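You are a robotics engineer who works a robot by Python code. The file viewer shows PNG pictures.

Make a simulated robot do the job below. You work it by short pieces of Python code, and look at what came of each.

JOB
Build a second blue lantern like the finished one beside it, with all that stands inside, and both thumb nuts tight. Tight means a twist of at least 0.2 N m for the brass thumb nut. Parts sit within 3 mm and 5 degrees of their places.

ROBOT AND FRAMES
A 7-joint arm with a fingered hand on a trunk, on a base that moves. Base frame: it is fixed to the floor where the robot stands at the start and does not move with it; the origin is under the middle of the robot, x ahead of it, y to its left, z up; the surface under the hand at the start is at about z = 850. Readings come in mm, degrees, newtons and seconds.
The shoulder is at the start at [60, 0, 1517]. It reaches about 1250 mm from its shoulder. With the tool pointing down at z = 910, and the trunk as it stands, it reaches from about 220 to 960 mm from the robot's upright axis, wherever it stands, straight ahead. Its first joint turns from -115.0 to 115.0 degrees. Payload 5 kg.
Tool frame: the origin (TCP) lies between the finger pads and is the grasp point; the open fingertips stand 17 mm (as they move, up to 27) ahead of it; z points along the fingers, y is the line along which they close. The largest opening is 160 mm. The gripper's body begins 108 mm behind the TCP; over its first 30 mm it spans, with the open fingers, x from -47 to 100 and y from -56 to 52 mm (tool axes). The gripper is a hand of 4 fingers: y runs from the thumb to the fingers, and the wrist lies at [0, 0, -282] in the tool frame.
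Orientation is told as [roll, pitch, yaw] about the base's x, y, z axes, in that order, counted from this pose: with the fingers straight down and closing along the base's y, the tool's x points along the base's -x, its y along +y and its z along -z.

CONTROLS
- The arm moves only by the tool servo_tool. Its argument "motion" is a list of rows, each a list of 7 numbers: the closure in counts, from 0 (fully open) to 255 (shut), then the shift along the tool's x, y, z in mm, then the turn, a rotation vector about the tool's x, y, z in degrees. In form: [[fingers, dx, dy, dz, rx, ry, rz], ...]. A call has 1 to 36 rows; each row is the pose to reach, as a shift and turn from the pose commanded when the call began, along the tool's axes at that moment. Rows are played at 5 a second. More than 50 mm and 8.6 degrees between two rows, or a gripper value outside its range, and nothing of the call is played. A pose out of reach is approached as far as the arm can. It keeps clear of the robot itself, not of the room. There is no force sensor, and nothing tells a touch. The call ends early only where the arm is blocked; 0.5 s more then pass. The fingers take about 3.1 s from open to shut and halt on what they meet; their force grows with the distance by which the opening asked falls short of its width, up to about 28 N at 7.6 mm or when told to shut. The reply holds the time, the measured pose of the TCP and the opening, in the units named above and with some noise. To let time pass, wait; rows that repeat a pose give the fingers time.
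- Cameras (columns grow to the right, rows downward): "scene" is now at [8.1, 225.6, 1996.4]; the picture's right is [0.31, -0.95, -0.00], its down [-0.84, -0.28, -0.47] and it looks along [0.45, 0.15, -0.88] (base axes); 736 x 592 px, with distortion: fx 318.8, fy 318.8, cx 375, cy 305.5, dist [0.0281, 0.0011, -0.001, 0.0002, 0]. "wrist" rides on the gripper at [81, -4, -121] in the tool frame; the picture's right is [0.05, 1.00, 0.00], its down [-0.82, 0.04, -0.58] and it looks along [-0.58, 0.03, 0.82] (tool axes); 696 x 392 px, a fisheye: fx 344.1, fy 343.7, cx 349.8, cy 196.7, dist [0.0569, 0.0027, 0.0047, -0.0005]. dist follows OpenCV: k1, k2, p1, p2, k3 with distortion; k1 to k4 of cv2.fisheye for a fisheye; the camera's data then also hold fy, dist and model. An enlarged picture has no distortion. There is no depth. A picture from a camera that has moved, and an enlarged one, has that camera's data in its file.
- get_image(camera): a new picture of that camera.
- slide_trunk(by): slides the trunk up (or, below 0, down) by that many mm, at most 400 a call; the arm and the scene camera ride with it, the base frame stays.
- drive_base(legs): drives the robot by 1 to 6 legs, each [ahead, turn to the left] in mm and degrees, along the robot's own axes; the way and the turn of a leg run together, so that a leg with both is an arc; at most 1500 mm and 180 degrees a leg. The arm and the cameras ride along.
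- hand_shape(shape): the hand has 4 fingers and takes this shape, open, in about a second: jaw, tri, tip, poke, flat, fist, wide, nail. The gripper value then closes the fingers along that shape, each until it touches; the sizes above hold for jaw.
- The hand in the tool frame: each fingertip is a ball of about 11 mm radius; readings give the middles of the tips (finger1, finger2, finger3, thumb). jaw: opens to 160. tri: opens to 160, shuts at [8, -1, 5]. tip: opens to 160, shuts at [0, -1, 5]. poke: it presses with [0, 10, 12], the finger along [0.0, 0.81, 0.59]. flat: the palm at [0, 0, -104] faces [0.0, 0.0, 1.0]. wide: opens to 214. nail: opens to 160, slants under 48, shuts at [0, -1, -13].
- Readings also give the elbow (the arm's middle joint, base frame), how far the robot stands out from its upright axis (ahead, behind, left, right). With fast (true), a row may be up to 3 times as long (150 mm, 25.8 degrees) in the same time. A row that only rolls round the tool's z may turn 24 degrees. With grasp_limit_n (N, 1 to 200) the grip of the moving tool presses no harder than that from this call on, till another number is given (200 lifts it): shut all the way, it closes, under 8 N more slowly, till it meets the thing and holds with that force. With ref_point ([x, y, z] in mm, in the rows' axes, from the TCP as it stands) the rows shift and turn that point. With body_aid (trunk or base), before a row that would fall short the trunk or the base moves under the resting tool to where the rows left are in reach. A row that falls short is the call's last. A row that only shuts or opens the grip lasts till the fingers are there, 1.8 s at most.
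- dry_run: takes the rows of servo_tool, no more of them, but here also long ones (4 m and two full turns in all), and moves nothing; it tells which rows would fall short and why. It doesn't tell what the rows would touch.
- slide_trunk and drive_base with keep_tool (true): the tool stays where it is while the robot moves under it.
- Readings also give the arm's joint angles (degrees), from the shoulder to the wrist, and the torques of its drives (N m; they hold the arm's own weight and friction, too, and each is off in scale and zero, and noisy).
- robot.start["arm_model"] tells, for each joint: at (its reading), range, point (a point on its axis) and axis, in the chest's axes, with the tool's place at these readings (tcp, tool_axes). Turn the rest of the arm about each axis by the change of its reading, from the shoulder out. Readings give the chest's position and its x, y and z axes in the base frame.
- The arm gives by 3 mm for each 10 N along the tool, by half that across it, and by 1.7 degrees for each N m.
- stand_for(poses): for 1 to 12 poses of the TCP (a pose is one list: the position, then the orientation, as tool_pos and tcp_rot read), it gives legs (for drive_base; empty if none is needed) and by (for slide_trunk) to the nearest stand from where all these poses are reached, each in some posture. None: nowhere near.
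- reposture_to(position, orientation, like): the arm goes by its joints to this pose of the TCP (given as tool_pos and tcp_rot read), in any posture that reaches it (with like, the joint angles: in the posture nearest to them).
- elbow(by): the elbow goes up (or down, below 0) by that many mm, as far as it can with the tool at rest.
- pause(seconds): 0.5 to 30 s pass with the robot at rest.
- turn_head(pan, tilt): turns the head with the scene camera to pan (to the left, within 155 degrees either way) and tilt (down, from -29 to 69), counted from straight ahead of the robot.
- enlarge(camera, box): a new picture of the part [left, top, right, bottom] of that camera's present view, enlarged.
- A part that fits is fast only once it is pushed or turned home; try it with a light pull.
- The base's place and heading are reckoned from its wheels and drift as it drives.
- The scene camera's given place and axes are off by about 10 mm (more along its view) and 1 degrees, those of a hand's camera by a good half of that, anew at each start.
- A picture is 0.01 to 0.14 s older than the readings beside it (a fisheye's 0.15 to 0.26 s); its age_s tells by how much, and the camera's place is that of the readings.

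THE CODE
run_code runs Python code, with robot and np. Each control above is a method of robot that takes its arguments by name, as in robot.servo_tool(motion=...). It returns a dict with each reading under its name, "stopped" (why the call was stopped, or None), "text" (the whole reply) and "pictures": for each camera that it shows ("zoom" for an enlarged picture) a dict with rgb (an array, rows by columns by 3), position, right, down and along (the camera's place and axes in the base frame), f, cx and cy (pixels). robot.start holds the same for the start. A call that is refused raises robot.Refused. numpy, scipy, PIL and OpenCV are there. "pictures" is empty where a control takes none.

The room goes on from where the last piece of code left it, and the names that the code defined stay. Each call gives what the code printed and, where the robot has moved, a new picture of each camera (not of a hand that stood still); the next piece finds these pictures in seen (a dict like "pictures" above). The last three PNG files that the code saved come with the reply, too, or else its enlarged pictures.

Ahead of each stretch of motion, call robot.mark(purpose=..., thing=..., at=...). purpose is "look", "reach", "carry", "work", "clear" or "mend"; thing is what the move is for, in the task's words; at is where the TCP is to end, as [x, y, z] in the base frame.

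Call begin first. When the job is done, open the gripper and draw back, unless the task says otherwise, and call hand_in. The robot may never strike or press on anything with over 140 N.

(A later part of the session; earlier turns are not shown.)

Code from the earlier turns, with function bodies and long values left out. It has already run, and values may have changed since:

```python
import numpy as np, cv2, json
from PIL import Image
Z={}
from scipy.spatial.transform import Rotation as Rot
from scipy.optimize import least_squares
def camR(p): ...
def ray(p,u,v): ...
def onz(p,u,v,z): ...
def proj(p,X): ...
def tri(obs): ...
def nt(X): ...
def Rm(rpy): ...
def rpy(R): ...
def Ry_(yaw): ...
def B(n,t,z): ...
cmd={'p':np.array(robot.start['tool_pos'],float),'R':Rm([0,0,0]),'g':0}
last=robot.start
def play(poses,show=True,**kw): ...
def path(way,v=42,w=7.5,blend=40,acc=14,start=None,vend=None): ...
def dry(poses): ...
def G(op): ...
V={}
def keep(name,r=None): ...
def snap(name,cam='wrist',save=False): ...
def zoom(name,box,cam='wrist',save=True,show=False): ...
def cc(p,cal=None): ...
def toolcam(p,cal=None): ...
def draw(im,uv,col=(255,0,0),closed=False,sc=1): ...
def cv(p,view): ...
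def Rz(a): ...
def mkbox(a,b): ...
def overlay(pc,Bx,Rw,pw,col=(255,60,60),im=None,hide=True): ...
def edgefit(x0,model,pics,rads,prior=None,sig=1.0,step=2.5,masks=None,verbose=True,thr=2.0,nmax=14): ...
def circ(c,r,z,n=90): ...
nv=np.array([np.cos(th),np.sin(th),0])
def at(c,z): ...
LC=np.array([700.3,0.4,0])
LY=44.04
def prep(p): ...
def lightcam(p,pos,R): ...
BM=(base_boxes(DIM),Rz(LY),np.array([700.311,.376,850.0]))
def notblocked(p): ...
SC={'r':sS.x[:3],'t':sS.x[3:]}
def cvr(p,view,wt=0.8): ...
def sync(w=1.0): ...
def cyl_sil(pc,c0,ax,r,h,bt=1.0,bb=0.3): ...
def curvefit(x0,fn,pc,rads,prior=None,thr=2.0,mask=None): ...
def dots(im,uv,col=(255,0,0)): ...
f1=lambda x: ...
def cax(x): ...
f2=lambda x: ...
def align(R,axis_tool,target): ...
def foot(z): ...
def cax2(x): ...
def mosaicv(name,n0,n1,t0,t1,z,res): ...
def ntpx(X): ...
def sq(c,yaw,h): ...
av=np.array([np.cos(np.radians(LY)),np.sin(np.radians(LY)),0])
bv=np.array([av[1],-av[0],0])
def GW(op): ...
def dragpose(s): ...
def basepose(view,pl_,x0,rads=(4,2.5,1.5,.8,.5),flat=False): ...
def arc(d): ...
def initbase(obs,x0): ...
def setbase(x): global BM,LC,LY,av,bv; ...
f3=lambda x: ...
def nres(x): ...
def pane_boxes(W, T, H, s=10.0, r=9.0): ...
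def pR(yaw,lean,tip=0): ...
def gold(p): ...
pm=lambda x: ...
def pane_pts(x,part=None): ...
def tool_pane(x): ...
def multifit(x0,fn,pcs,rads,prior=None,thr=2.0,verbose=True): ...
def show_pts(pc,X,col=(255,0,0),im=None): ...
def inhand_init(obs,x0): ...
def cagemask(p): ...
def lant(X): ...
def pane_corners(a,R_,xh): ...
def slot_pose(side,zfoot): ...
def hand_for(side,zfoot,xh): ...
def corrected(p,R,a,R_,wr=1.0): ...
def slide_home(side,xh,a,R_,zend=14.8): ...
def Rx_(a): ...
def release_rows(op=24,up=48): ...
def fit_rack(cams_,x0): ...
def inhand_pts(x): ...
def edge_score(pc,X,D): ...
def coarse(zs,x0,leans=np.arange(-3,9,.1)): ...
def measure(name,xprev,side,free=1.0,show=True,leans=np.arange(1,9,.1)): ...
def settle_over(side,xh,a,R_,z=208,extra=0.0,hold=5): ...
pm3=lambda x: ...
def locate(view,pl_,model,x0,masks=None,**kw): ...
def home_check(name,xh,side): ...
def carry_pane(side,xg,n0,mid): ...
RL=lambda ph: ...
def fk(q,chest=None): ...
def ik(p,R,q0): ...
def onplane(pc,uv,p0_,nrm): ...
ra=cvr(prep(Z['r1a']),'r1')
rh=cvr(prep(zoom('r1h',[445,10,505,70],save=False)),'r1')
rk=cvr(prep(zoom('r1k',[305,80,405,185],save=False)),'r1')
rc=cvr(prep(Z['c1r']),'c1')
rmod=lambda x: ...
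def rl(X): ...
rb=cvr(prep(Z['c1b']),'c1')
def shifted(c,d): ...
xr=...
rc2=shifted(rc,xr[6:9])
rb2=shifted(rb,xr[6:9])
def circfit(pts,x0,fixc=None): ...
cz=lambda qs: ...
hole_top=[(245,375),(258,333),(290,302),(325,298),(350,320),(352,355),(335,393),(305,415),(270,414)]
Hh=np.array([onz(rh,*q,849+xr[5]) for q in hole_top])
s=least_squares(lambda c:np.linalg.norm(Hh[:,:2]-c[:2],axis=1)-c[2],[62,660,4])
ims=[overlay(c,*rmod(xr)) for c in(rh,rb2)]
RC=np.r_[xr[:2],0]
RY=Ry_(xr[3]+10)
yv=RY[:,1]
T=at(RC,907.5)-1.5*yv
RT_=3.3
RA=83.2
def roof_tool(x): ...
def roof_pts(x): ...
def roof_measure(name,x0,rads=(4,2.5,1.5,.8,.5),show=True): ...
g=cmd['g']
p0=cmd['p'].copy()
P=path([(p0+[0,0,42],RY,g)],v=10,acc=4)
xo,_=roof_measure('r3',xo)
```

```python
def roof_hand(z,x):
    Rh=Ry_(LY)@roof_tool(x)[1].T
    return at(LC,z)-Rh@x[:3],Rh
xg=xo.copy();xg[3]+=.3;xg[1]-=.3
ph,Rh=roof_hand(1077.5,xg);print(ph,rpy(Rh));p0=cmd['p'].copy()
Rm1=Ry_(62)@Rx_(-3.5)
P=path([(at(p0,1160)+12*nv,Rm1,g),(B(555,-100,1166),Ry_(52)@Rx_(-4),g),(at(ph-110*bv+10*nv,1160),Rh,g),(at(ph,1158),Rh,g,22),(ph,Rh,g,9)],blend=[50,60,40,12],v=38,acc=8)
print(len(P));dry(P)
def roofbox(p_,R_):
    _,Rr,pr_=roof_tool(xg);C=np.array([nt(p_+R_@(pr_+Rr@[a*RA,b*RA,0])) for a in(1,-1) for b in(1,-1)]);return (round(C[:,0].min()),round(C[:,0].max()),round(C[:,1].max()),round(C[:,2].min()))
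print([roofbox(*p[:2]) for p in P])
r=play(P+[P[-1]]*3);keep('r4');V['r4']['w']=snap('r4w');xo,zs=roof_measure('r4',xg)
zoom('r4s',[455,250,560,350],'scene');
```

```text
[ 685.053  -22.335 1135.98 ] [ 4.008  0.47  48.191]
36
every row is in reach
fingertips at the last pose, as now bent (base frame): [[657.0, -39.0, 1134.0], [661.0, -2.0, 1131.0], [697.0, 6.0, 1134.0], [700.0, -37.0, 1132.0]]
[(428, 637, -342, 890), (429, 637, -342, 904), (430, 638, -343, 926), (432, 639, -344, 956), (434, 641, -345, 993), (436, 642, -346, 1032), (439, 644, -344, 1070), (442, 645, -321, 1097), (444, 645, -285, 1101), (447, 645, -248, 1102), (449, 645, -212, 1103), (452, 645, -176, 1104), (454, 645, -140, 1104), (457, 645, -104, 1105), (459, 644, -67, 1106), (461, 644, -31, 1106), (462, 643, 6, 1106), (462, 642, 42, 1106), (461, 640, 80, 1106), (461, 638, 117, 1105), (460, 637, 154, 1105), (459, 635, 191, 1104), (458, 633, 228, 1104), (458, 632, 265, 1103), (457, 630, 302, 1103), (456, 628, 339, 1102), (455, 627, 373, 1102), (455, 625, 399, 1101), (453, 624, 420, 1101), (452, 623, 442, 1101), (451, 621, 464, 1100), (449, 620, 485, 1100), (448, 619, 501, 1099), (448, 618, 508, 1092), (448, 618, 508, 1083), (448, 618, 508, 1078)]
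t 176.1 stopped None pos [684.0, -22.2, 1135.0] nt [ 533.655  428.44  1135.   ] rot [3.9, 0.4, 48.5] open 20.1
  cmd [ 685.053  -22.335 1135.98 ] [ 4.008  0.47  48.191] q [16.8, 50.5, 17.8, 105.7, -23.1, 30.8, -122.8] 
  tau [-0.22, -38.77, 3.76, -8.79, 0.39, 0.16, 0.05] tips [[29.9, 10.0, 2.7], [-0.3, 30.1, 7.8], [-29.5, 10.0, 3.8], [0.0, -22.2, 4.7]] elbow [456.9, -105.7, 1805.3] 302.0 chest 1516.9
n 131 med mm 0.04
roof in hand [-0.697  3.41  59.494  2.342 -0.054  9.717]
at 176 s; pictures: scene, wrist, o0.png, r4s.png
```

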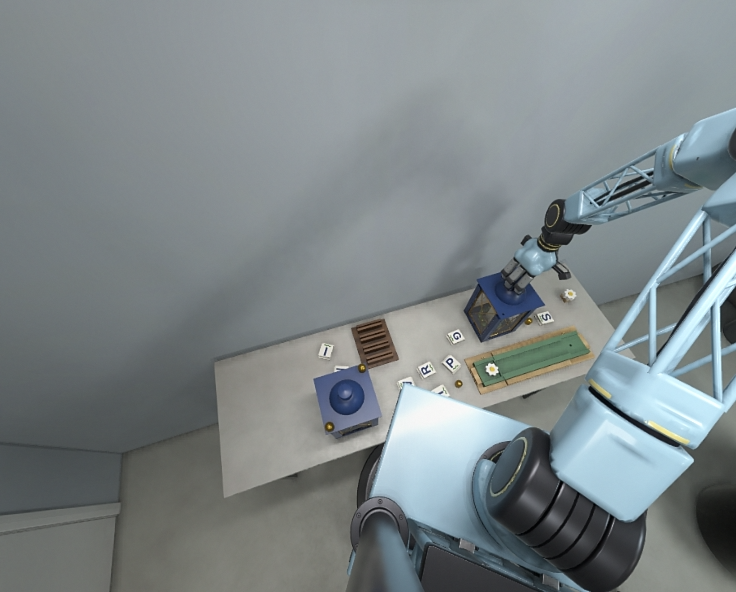

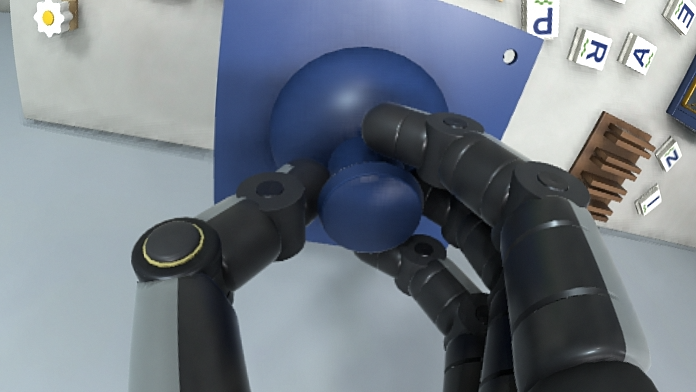

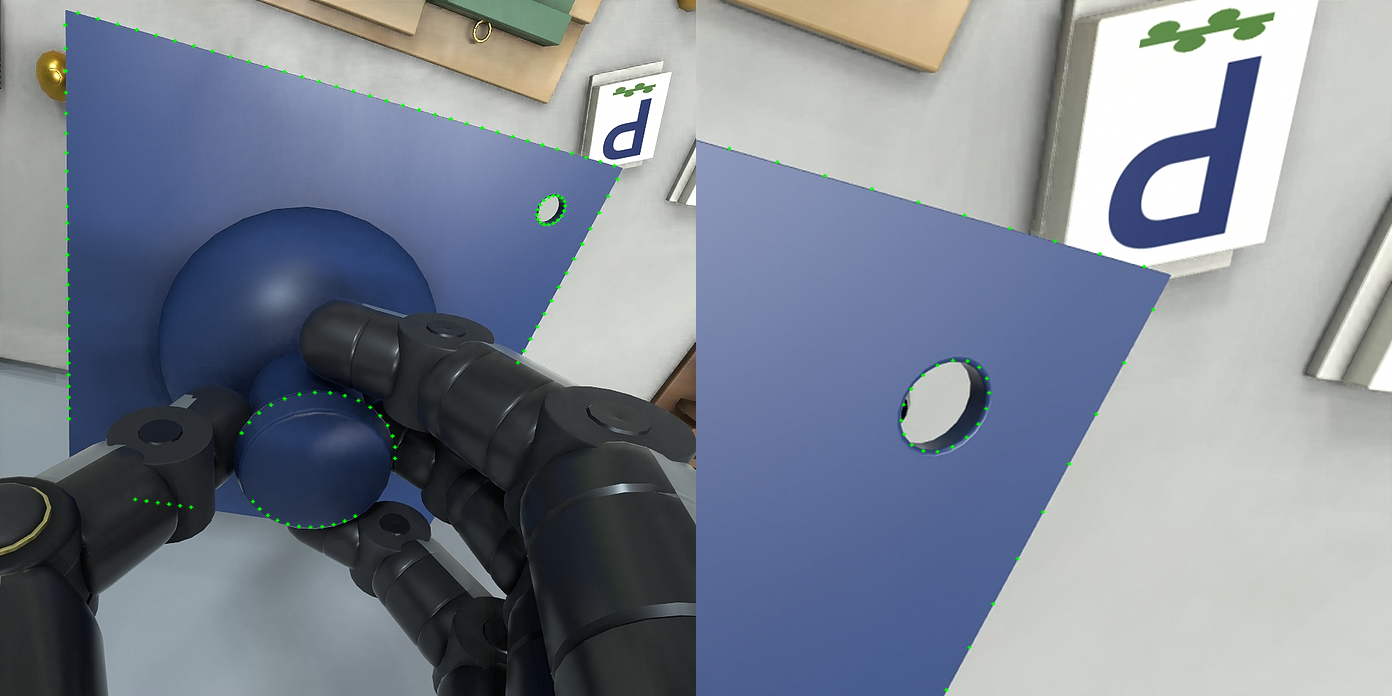

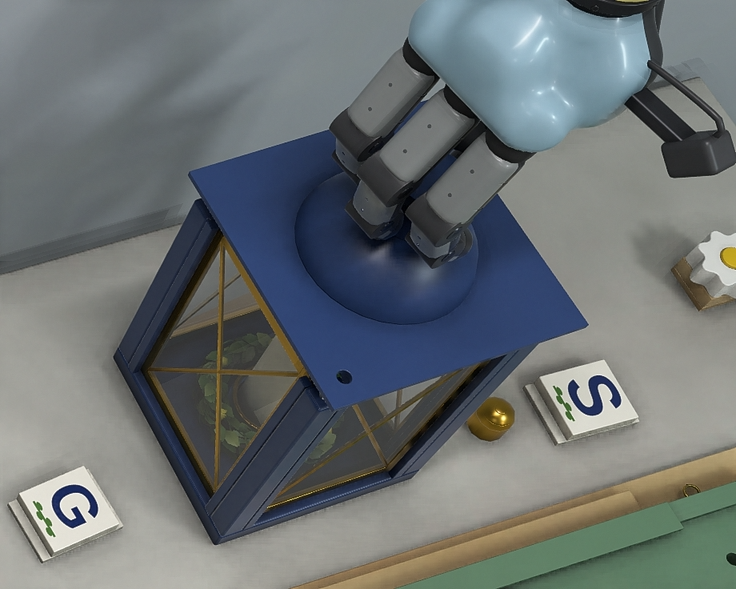

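```python
ST=[LC-67*av-67*bv,LC+67*av+67*bv]
print('stud tip',lant(tri([(cv(Z['d7pb'],'d7p'),148,103),(cv(Z['c4pb'],'c4p'),1289-696,158),(cv(Z['b3a'],'b3'),262,20)])[0]),lant(tri([(cv(Z['b4e'],'b4'),170,468),(cv(Z['m6b'],'m6'),*proj(cv(Z['m6b'],'m6'),at(ST[1],1071.5))[0])])[0]))
pT=np.array(last['tool_pos']);RT=Rm(last['tcp_rot'])
def roof_world(a,R_,x):
    _,Rr,pr_=roof_tool(x);return a+R_@pr_,R_@Rr
def holes(c,R): return lant(np.array([c+R@[67.2,67.2,0],c+R@[-67.2,-67.2,0],c]))
c,Rw=roof_world(pT,RT,xo);print('by readings',holes(c,Rw).round(1).tolist(),rpy(Rw))
sc=cc(prep(Z['r4s']),SC)
def scene_fix(sc,rads=(2.5,1.5,1,.7)):
    f=lambda x:lightcam(sc,sc['position'],camR(sc)@Rot.from_rotvec(x,degrees=True).as_matrix())
    x=edgefit(np.zeros(3),lambda x:BM,[f],list(rads),masks=[lambda uv,X:(X[:,2]<170)&((X[:,0]<-73.5)|(X[:,1]>73.5)|((X[:,0]<-52)&(X[:,1]>52)))],nmax=25,prior=lambda x:x/.2);print('scene turn',x);return f(x)
sc2=scene_fix(sc)
def rw_model(x): return [mkbox([-RA,-RA,-RT_],[RA,RA,0])],Rz(x[2])@Rw,c+[x[0],x[1],x[3]]
xs=edgefit(np.zeros(4),rw_model,[lambda x:sc2],[2.5,1.5,1,.7],nmax=40,prior=lambda x:np.r_[x[3]/.3]*3,masks=[notblocked_s] if False else None);print(xs)
_,R2,c2=rw_model(xs);print('by scene',holes(c2,R2).round(1).tolist())
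Image.fromarray(overlay(sc2,*rw_model(xs),col=(0,255,0),im=overlay(sc2,*BM))).save('o0.png')
wh=cvr(zoom('r4h2',[495,40,525,72],save=False),'r4');im=wh['rgb'].copy()
for r_,z_ in((2.1,1071.5),(3,1070.5)): draw(im,proj(wh,circ(ST[0],r_,z_)),(255,0,0))
Image.fromarray(im).save('o1.png')
```

```text
stud tip [[-66.915 -67.15  221.836]] [[ 66.502  66.187 223.241]]
by readings [[-68.3, -68.2, 229.3], [67.1, 65.1, 224.4], [-0.6, -1.6, 226.9]] [ 1.477  0.604 38.783]
[(310, 0.21)]
scene turn [-0.2    0.021 -0.332]
[(98, 0.12)]
[-0.669 -0.636  0.387  0.002]
by scene [[-69.6, -67.7, 229.3], [66.6, 64.7, 224.4], [-1.5, -1.5, 226.9]]
at 176 s; pictures: o0.png, o1.png
```

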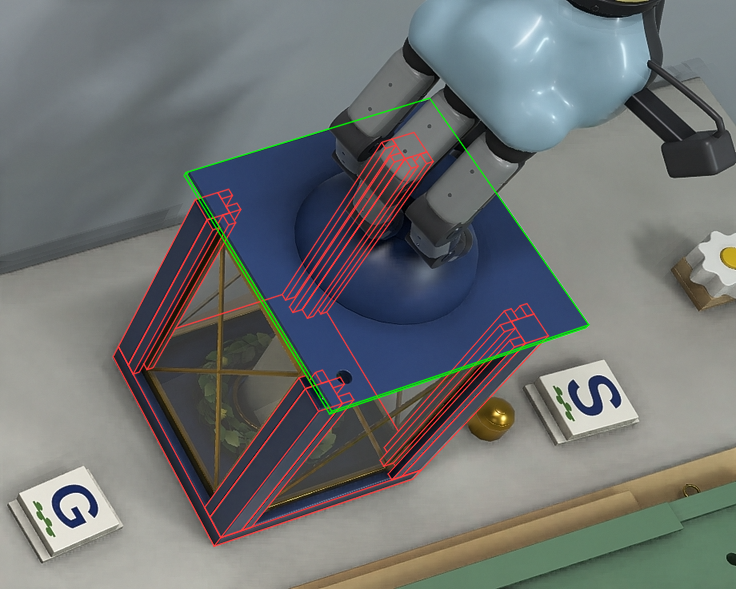

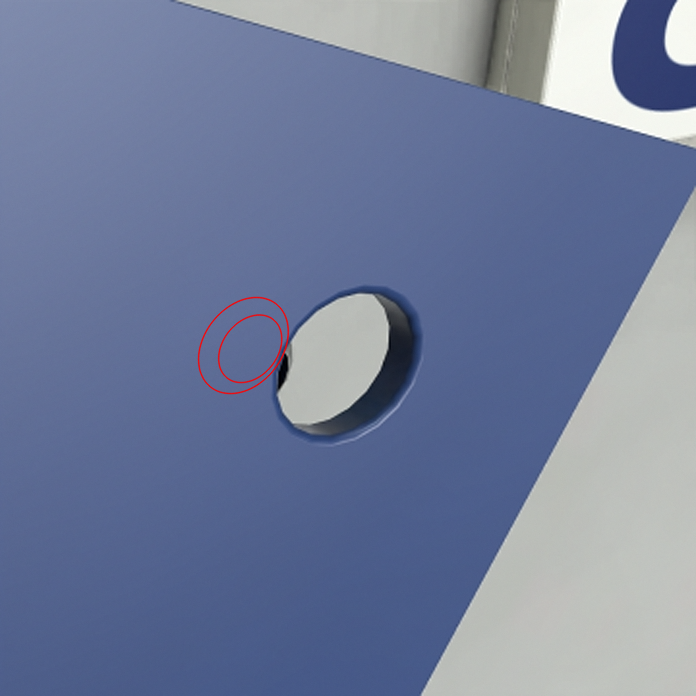

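```python
a=pT-1.0*av
ph,Rh=corrected(*roof_hand(849+224,xo),a,RT);print(ph-cmd['p'],rpy(Rh))
p0,R0c=cmd['p'].copy(),cmd['R'].copy();rv=Rot.from_matrix(R0c.T@Rh).as_rotvec()
P=[(p0+(ph-p0)*s,R0c@Rot.from_rotvec(rv*s).as_matrix(),g) for s in(.3,.7,1,1,1,1)]
r=play(P);keep('r5');V['r5']['w']=snap('r5w');xo,zs=roof_measure('r5',xo,show=False)
def roof_report(name):
    pT=np.array(last['tool_pos']);RT=Rm(last['tcp_rot']);c,Rw=roof_world(pT,RT,xo);print('by readings',holes(c,Rw).round(1).tolist(),rpy(Rw))
    wh=cvr(zoom(name+'h2',[495,40,525,72],save=False),name,1.0);im=wh['rgb'].copy()
    for r_,z_ in((2.1,1070.8),(3,1069.9)): draw(im,proj(wh,circ(ST[0],r_,z_)),(255,0,0))
    sc=cc(prep(zoom(name+'s',[455,250,560,350],'scene',save=False)),SC);sc2=scene_fix(sc)
    im2=overlay(sc2,[mkbox([-RA,-RA,-RT_],[RA,RA,0])],Rw,c,col=(0,255,0))
    Image.fromarray(im).save('o1.png');Image.fromarray(im2[70:450,150:620].repeat(2,0).repeat(2,1)).save('o0.png');return pT,RT,wh,sc2
pT,RT,wh,sc2=roof_report('r5')
```

```text
[ 0.738  0.516 -2.695] [ 2.45   0.125 47.759]
t 177.4 stopped None pos [685.8, -21.4, 1132.6] nt [ 535.575  428.881 1132.6  ] rot [2.4, 0.1, 48.0] open 20.1
  cmd [ 685.791  -21.819 1133.285] [ 2.45   0.125 47.759] q [15.6, 50.0, 16.5, 106.6, -23.8, 28.7, -121.2] 
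  tau [-0.18, -37.45, 3.56, -7.75, 0.31, 0.22, 0.03] tips [[29.9, 10.0, 2.7], [-0.3, 30.1, 7.8], [-29.5, 10.0, 3.8], [0.0, -22.2, 4.7]] elbow [455.1, -96.2, 1807.3] 306.0 chest 1516.9
n 130 med mm 0.04
roof in hand [-0.645  3.341 59.455  2.084 -0.357  9.714]
by readings [[-65.2, -66.8, 224.5], [69.0, 67.7, 224.2], [1.9, 0.5, 224.3]] [ 0.354 -0.2   38.278]
[(330, 0.19)]
scene turn [-0.157  0.037 -0.2  ]
at 177 s; pictures: scene, wrist, o1.png, o0.png
```

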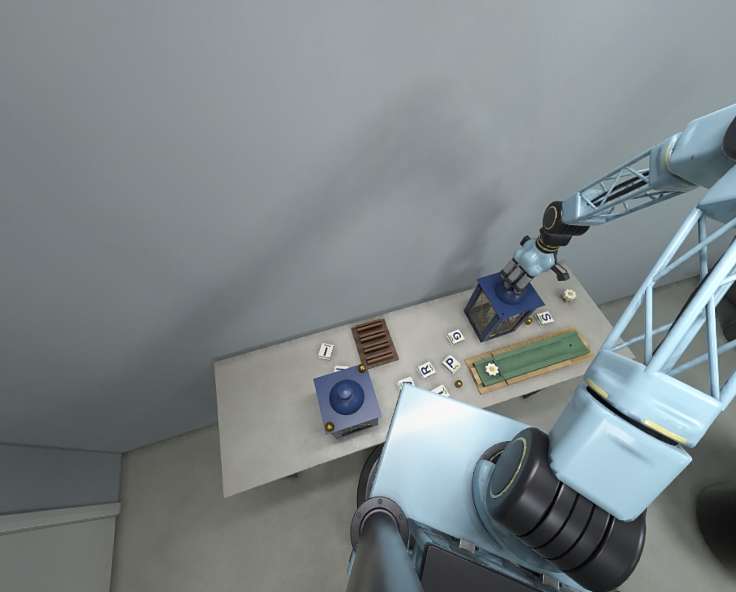

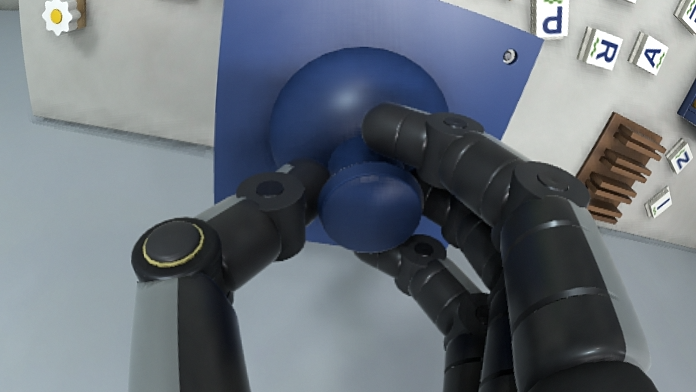

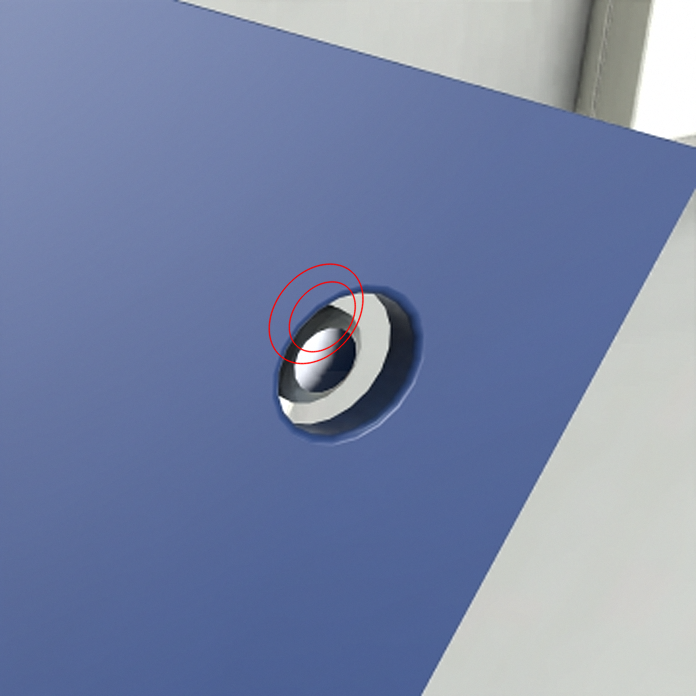

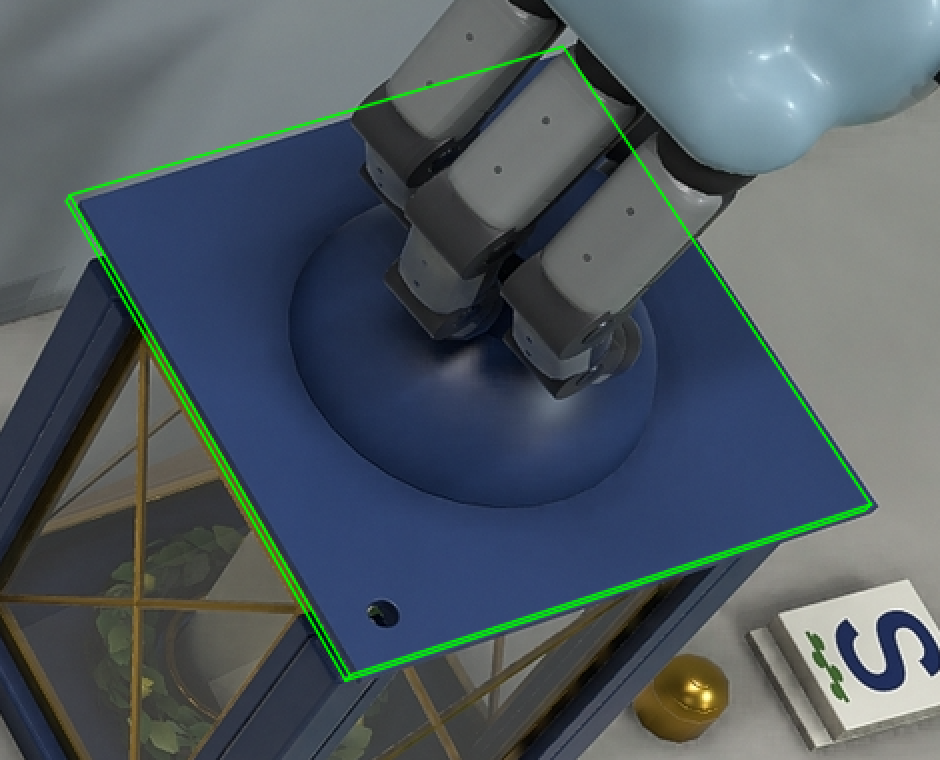

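```python
import inspect
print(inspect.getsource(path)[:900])
w=snap('now_w');s=snap('now_s','scene')
Image.fromarray(w['rgb']).save('o1.png')
zz=zoom('now_h',[470,10,560,100],save=False);Image.fromarray(zz['rgb']).save('o2.png')
Image.fromarray(s['rgb']).save('o0.png')
print(w['rd'].keys())
print(w['rd']['text'])
```

```text
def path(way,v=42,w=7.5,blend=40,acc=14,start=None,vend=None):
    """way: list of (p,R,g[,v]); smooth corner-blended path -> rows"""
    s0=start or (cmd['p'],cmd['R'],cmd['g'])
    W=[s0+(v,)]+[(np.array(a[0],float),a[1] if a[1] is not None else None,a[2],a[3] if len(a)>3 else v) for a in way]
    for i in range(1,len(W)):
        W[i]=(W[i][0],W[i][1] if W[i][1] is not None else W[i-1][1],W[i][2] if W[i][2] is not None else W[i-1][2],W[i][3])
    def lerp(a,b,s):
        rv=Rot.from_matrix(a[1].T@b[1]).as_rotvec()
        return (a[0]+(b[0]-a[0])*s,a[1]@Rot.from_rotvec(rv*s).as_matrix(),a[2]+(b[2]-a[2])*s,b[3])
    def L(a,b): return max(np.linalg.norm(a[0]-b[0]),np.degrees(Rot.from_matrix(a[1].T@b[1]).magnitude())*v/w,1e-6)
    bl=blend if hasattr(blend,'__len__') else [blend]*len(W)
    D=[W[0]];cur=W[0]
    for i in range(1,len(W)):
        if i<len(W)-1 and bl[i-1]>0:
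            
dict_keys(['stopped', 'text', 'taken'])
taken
at 177 s; pictures: o1.png, o2.png, o0.png
```

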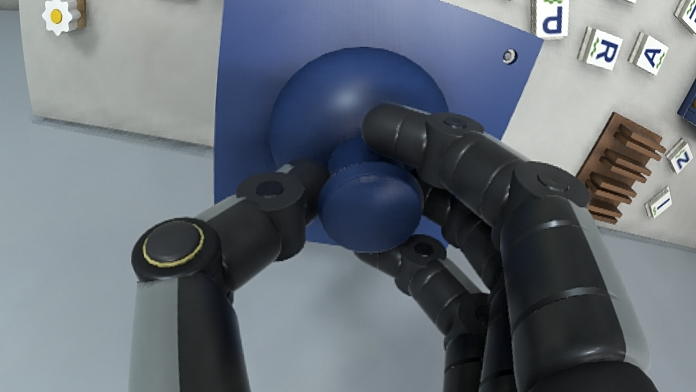

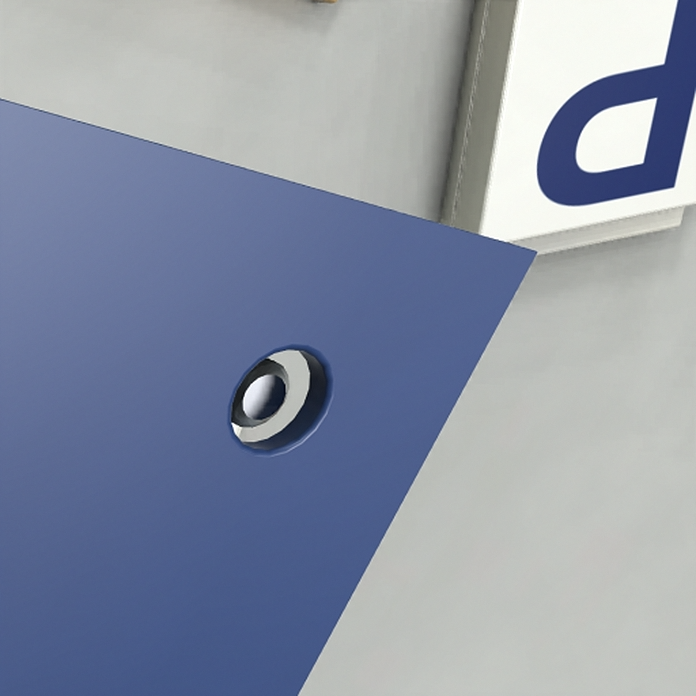

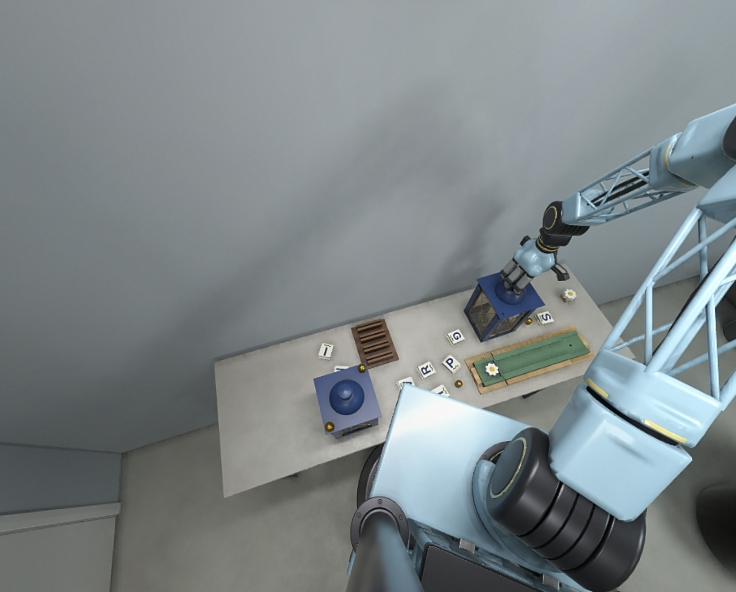

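```python
robot.mark(purpose='carry',thing='roof',at=[686,-21.6,1113.5])
p0=cmd['p'].copy();R0=cmd['R'].copy()
d=np.r_[av[:2]*0.4,0] if len(av)==3 else np.r_[av*0.4,0]
P=[(p0+d+[0,0,-z],R0,cmd['g']) for z in (1,2.5,4,5.5,7,8.5,9.5,9.5)]
play(P);keep('rl1')
x1,zs=roof_measure('rl1',xo)
print(x1-xo)
zz=zoom('now_h',[470,10,560,100],save=False);Image.fromarray(zz['rgb']).save('o2.png')
sc=zoom('now_s2',[465,255,555,345],'scene',save=False);Image.fromarray(sc['rgb']).save('o1.png')
```

```text
t 179.1 stopped None pos [686.0, -22.1, 1124.9] nt [ 535.314  429.561 1124.9  ] rot [2.4, 0.1, 48.0] open 20.0
  cmd [ 686.104  -21.571 1123.785] [0. 0. 0.] q [15.3, 50.9, 16.2, 106.3, -24.0, 28.1, -121.0] 
  tau [0.25, -38.12, 3.06, -8.9, 0.24, -0.05, 0.08] tips [[29.9, 10.0, 2.7], [-0.3, 30.1, 7.8], [-29.5, 10.0, 3.8], [0.0, -22.2, 4.7]] elbow [462.3, -97.7, 1802.7] 311.0 chest 1516.9
n 126 med mm 0.05
roof in hand [-0.636  3.484 59.516  1.794 -0.323  9.754]
[ 0.009  0.143  0.061 -0.29   0.034  0.04 ]
at 179 s; pictures: scene, wrist, o0.png, o2.png, o1.png
```

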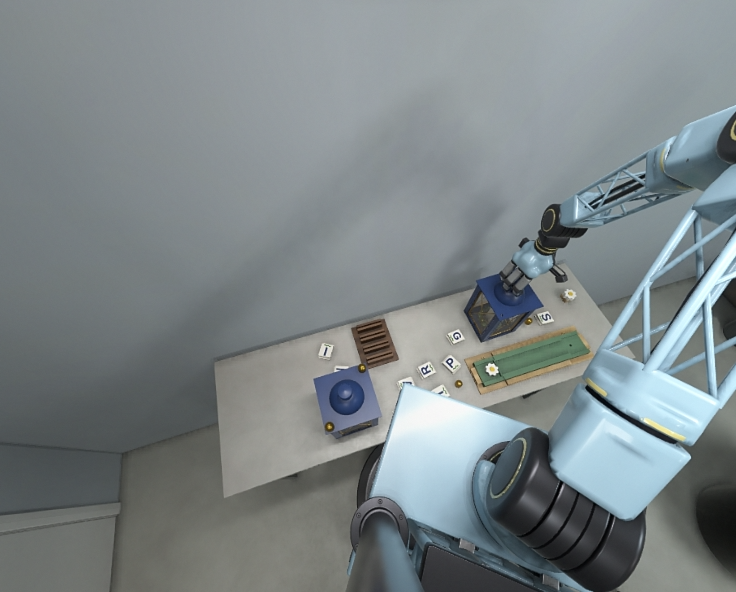

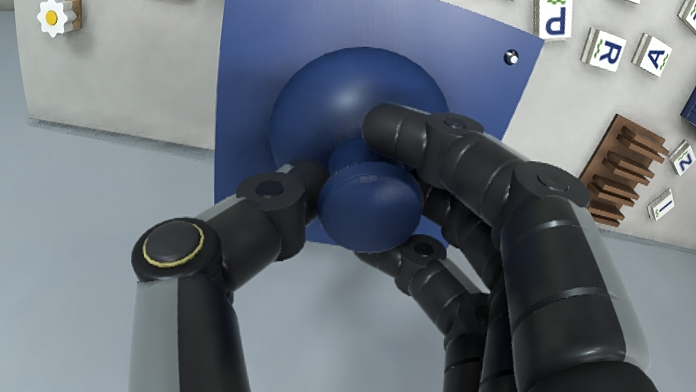

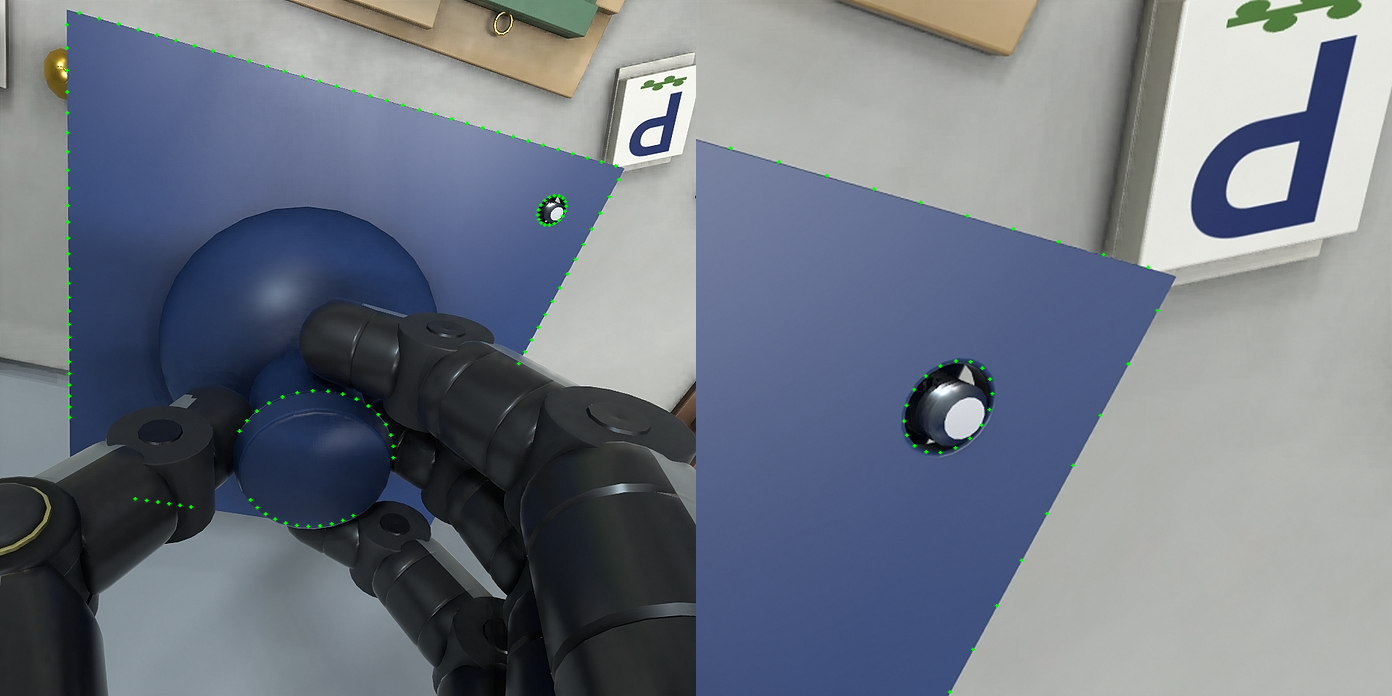

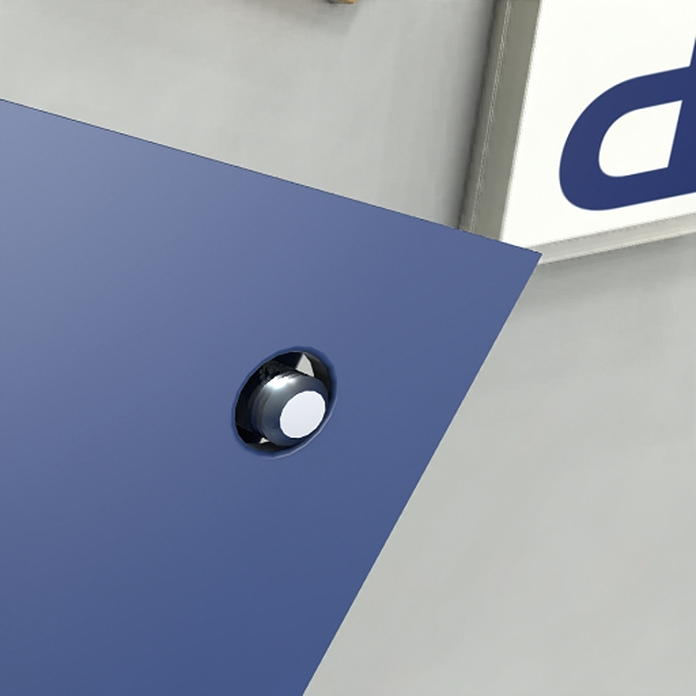

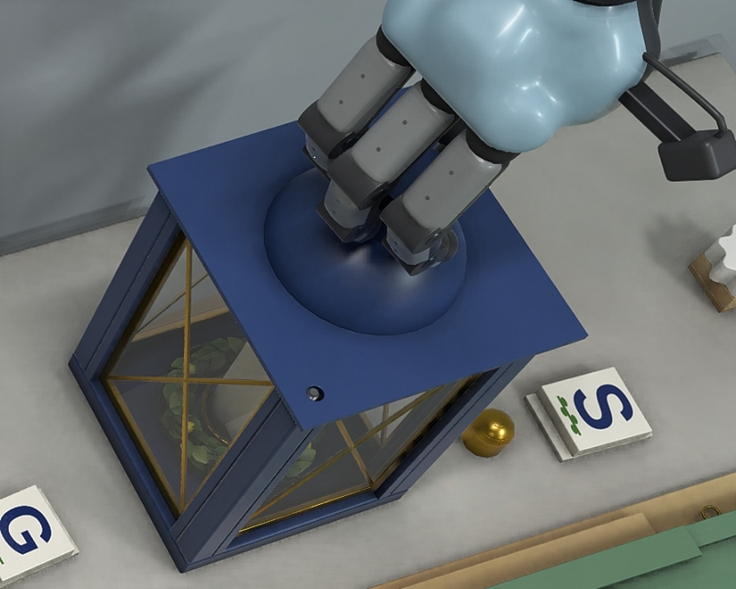

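```python
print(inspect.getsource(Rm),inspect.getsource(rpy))
R0=np.diag([-1.,1,-1])
print(rpy(cmd['R']),cmd['p'])
keep('rl1')
import types
# list global names used by helper functions so I do not overwrite them
used=set()
for k,f in list(globals().items()):
    if isinstance(f,types.FunctionType):
        def walk(co):
            for n in co.co_names:
                if n in globals() and not isinstance(globals()[n],(types.FunctionType,types.ModuleType)): used.add(n)
            for c in co.co_consts:
                if isinstance(c,types.CodeType): walk(c)
        walk(f.__code__)
print(sorted(used))
```

```text
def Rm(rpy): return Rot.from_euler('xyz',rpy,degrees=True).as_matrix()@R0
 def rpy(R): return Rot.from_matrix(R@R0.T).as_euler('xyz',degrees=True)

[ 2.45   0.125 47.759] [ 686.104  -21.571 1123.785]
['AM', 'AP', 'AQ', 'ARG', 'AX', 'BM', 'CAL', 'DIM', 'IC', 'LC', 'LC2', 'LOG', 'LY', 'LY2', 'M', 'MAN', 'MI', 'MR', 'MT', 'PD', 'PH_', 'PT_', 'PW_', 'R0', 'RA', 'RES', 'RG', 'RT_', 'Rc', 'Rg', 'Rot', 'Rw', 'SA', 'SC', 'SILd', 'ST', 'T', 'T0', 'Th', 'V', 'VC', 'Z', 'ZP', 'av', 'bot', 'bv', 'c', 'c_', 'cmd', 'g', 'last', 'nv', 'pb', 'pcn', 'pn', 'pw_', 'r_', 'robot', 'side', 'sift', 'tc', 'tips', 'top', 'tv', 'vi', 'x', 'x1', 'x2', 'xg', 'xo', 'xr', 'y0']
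at 179 s; pictures: none, as the robot has not moved
```

```python
pA=cmd['p'].copy();RA_=cmd['R'].copy()
Pp=[(pA+[0,0,-z],RA_,cmd['g']) for z in (1.5,3.5,5.5,7.5,9,10.3,11.3,11.3)]
play(Pp);keep('rl2')
xn,zs=roof_measure('rl2',xo)
print(xn-xo)
cW,RW=roof_world(np.array(last['tool_pos']),Rm(last['tcp_rot']),xn);print(holes(cW,RW).round(1),Rot.from_matrix(RW).as_euler('xyz',degrees=True))
zz=zoom('now_h',[470,10,560,100],save=False);Image.fromarray(zz['rgb']).save('o2.png')
sc=zoom('now_s2',[465,255,555,345],'scene',save=False);Image.fromarray(sc['rgb']).save('o1.png')
```

```text
t 180.8 stopped None pos [685.7, -21.9, 1113.8] nt [ 535.195  429.221 1113.8  ] rot [2.3, 0.2, 48.1] open 20.6
  cmd [ 686.104  -21.571 1112.485] [ 2.45   0.125 47.759] q [15.0, 51.9, 15.8, 106.1, -24.5, 27.2, -120.7] 
  tau [1.24, -36.39, 2.51, -7.3, 0.14, -0.03, 0.03] tips [[29.9, 10.0, 2.7], [-0.3, 30.1, 7.8], [-29.5, 10.0, 3.8], [0.0, -22.2, 4.7]] elbow [466.1, -98.8, 1793.4] 313.0 chest 1517.9
n 129 med mm 0.04
roof in hand [-0.462  3.1   59.164  2.406 -0.235  9.754]
[ 0.184 -0.24  -0.29   0.321  0.122  0.041]
[[-65.9 -66.  205.6]
 [ 68.5  68.4 206. ]
 [  1.3   1.2 205.8]] [-179.902    0.053 -141.659]
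at 181 s; pictures: scene, wrist, o0.png, o2.png, o1.png
```

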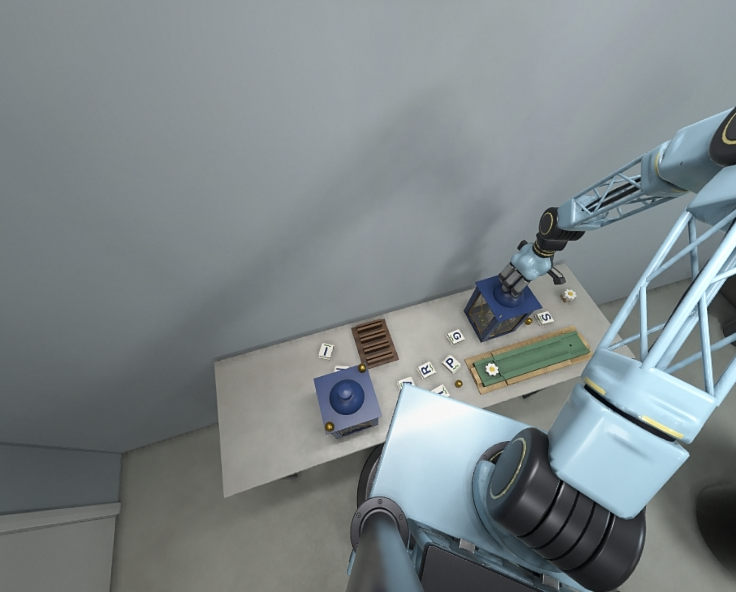

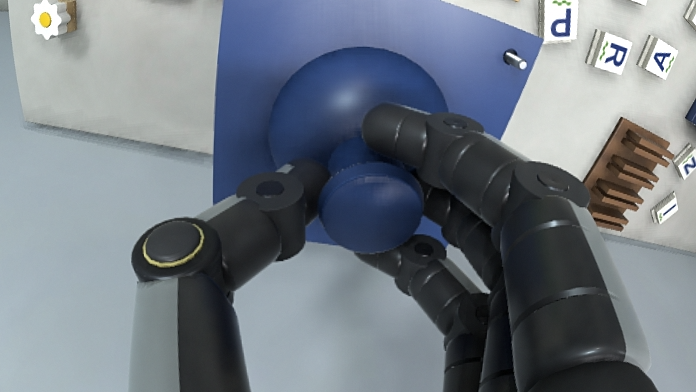

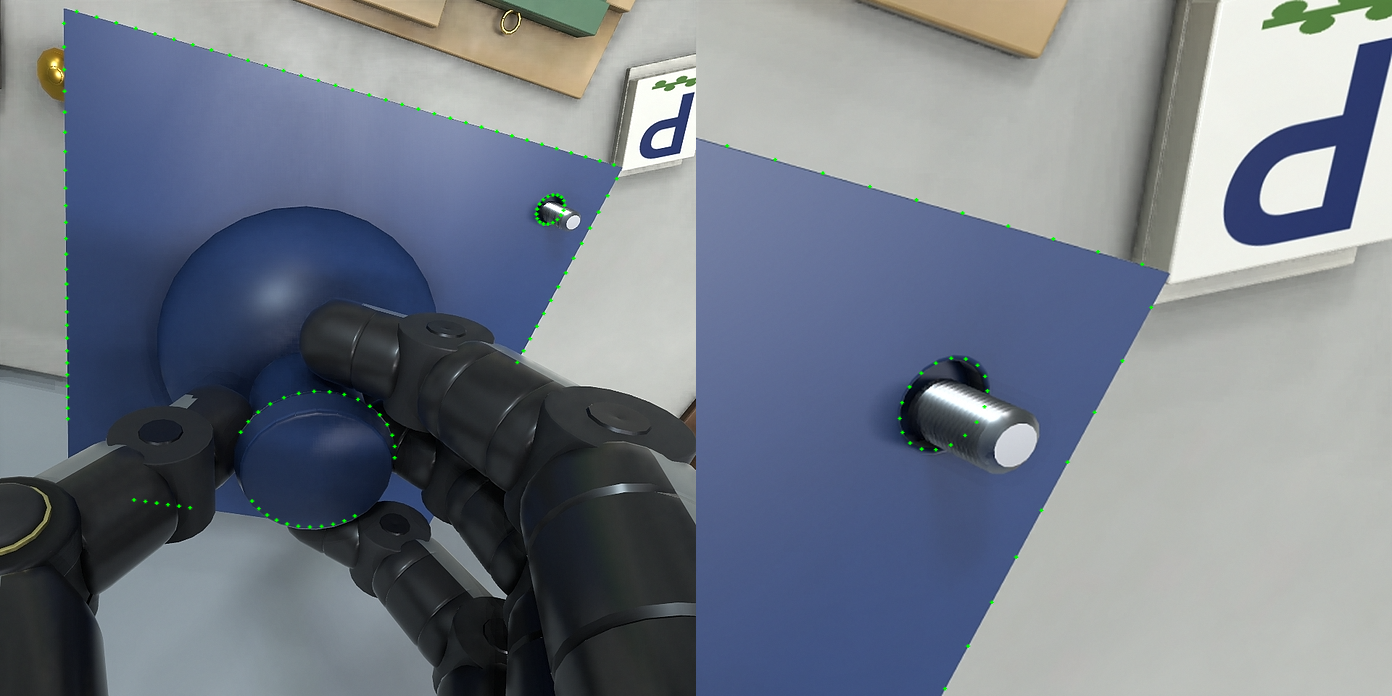

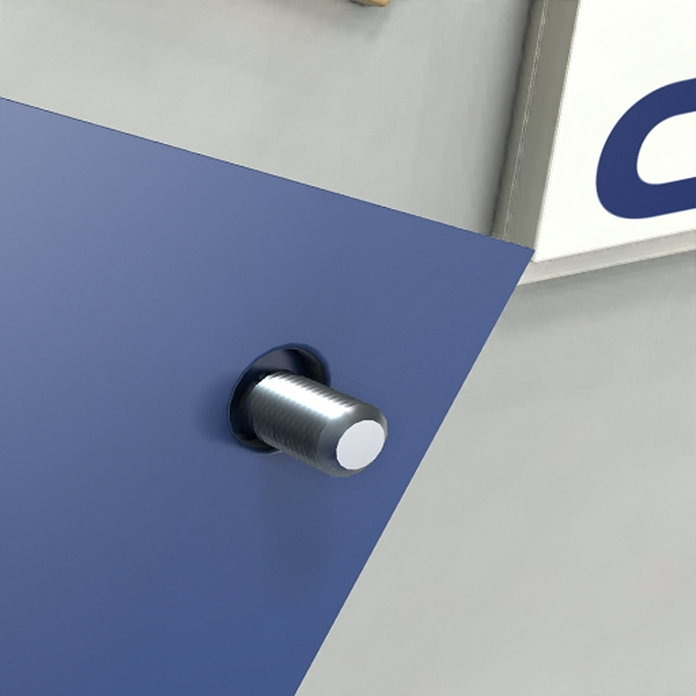

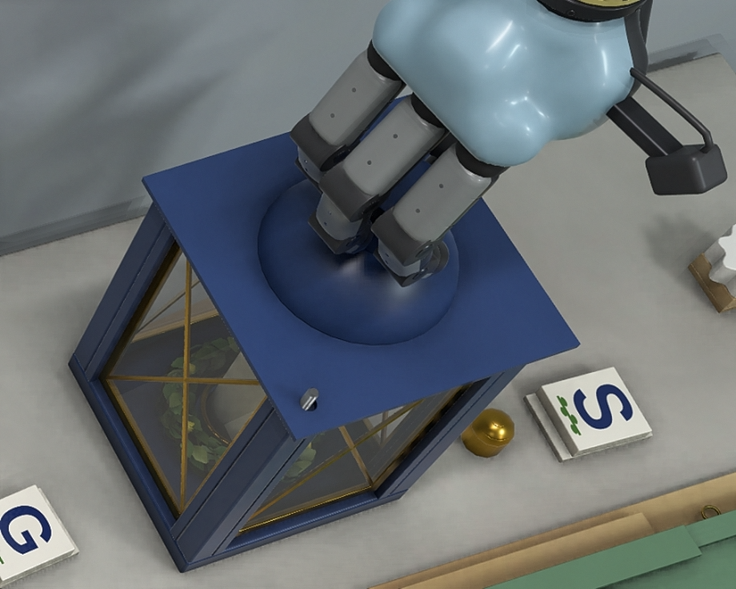

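```python
f1=zoom('fing1',[340,70,640,370],save=False);Image.fromarray(f1['rgb']).save('o0.png')
f2=zoom('thumb1',[100,120,370,390],save=False);Image.fromarray(f2['rgb']).save('o1.png')
f3=zoom('finroof',[305,358,390,443],'scene',save=False);Image.fromarray(f3['rgb']).save('o2.png')
print(f1['rgb'].shape,f2['rgb'].shape)
```

```text
(696, 696, 3) (696, 696, 3)
at 181 s; pictures: o0.png, o1.png, o2.png
```

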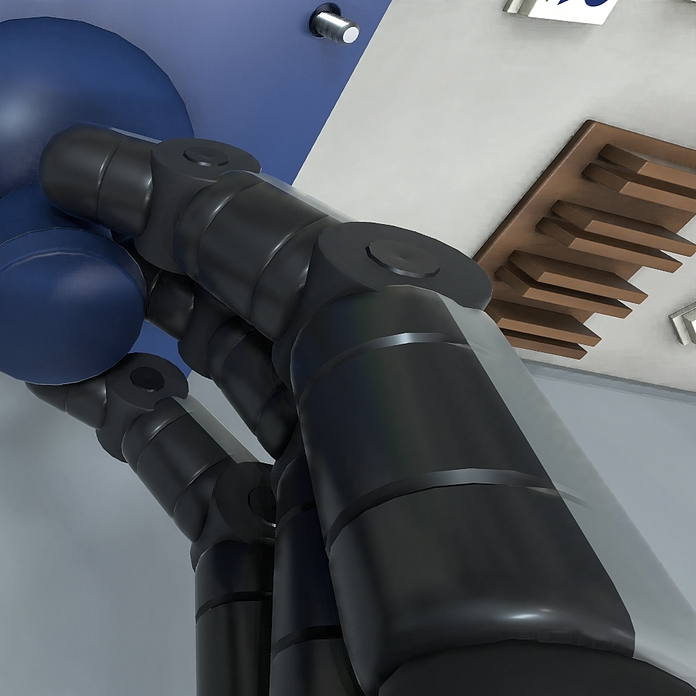

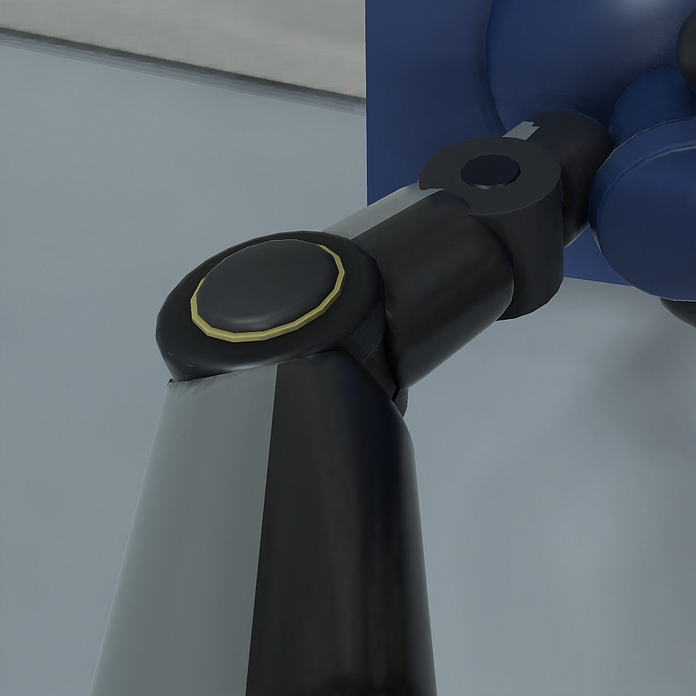

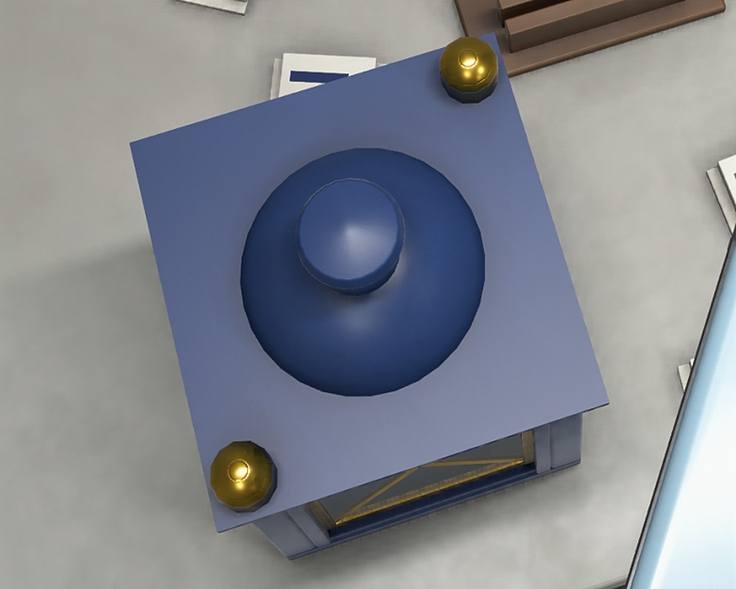

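```python
t1=toolcam(f1);t2=toolcam(f2)
def onx(p,u,v,x_):
    o,d=ray(p,u,v);return o+d*(x_-o[0])/d[0]
for xs in (40,42,44):
    print(xs,'DIP',onx(t1,204,155,xs).round(1),onx(t1,146,378,xs-60).round(1),'PIP',onx(t1,404,257,xs).round(1),onx(t1,267,503,xs-60).round(1))
    print('  rim DIP',[onx(t1,u,v,xs-1).round(1).tolist() for u,v in((150,150),(261,168),(200,138))],'rim PIP',[onx(t1,u,v,xs-1).round(1).tolist() for u,v in((316,243),(491,292),(380,222))])
for xs in (13,14,15,16):
    print(xs,'thumb DIP',onx(t2,490,170,xs).round(1),'PIP',onx(t2,270,285,xs+1).round(1),'rim',[onx(t2,u,v,xs-1).round(1).tolist() for u,v in((418,183),(562,170),(157,325),(384,285))])
```

```text
40 DIP [40.  32.2 -8.9] [-20.   31.2 -10.8] PIP [ 40.   53.5 -44.7] [-20.   50.3 -46.4]
  rim DIP [[39.0, 22.1, -5.3], [39.0, 43.1, -11.5], [39.0, 34.6, 3.0]] rim PIP [[39.0, 42.2, -40.1], [39.0, 62.9, -51.6], [39.0, 56.8, -31.9]]
42 DIP [ 42.   30.4 -13.9] [-18.   30.5 -12.8] PIP [ 42.   50.7 -48.1] [-18.   49.2 -47.8]
  rim DIP [[41.0, 20.8, -10.4], [41.0, 40.9, -16.3], [41.0, 32.8, -2.3]] rim PIP [[41.0, 40.0, -43.6], [41.0, 59.8, -54.6], [41.0, 54.0, -35.7]]
44 DIP [ 44.   28.6 -18.9] [-16.   29.7 -14.9] PIP [ 44.   48.  -51.5] [-16.   48.1 -49.2]
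  rim DIP [[43.0, 19.5, -15.4], [43.0, 38.7, -21.0], [43.0, 30.9, -7.7]] rim PIP [[43.0, 37.9, -47.1], [43.0, 56.7, -57.6], [43.0, 51.1, -39.6]]
13 thumb DIP [ 13.  -33.  -16.6] PIP [ 14.  -57.5 -49. ] rim [[12.0, -45.0, -20.3], [12.0, -20.2, -14.1], [12.0, -70.2, -55.4], [12.0, -42.9, -46.1]]
14 thumb DIP [ 14.  -32.6 -18.1] PIP [ 15.  -56.8 -50. ] rim [[13.0, -44.5, -21.6], [13.0, -20.0, -15.5], [13.0, -69.3, -56.3], [13.0, -42.4, -47.1]]
15 thumb DIP [ 15.  -32.2 -19.5] PIP [ 16.  -56.1 -51. ] rim [[14.0, -44.0, -23.0], [14.0, -19.9, -17.0], [14.0, -68.5, -57.2], [14.0, -41.9, -48.1]]
16 thumb DIP [ 16.  -31.9 -20.9] PIP [ 17.  -55.4 -52. ] rim [[15.0, -43.5, -24.4], [15.0, -19.7, -18.4], [15.0, -67.6, -58.1], [15.0, -41.4, -49.1]]
at 181 s; pictures: none, as the robot has not moved
```

```python
scA=scene_fix(cc(prep(zoom('sA',[455,250,560,350],'scene',save=False)),SC))
Rfix=camR(scA)@camR(cc(Z['sA'],SC)).T
def scz(name,box):
    p=cc(prep(zoom(name,box,'scene',save=False)),SC);R_=Rfix@camR(p);p['right'],p['down'],p['along']=R_.T;return p
s1=scz('sn1',[515,300,565,340]);Image.fromarray(s1['rgb']).save('o0.png')
s2=scz('sn2',[425,355,490,407]);Image.fromarray(s2['rgb']).save('o1.png')
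w1=zoom('wn1',[150,0,270,80],save=False);Image.fromarray(w1['rgb']).save('o2.png')
print(s1['rgb'].shape,s2['rgb'].shape)
```

```text
[(326, 0.2)]
scene turn [-0.192  0.026 -0.293]
(589, 736, 3) (589, 736, 3)
at 181 s; pictures: o0.png, o1.png, o2.png
```

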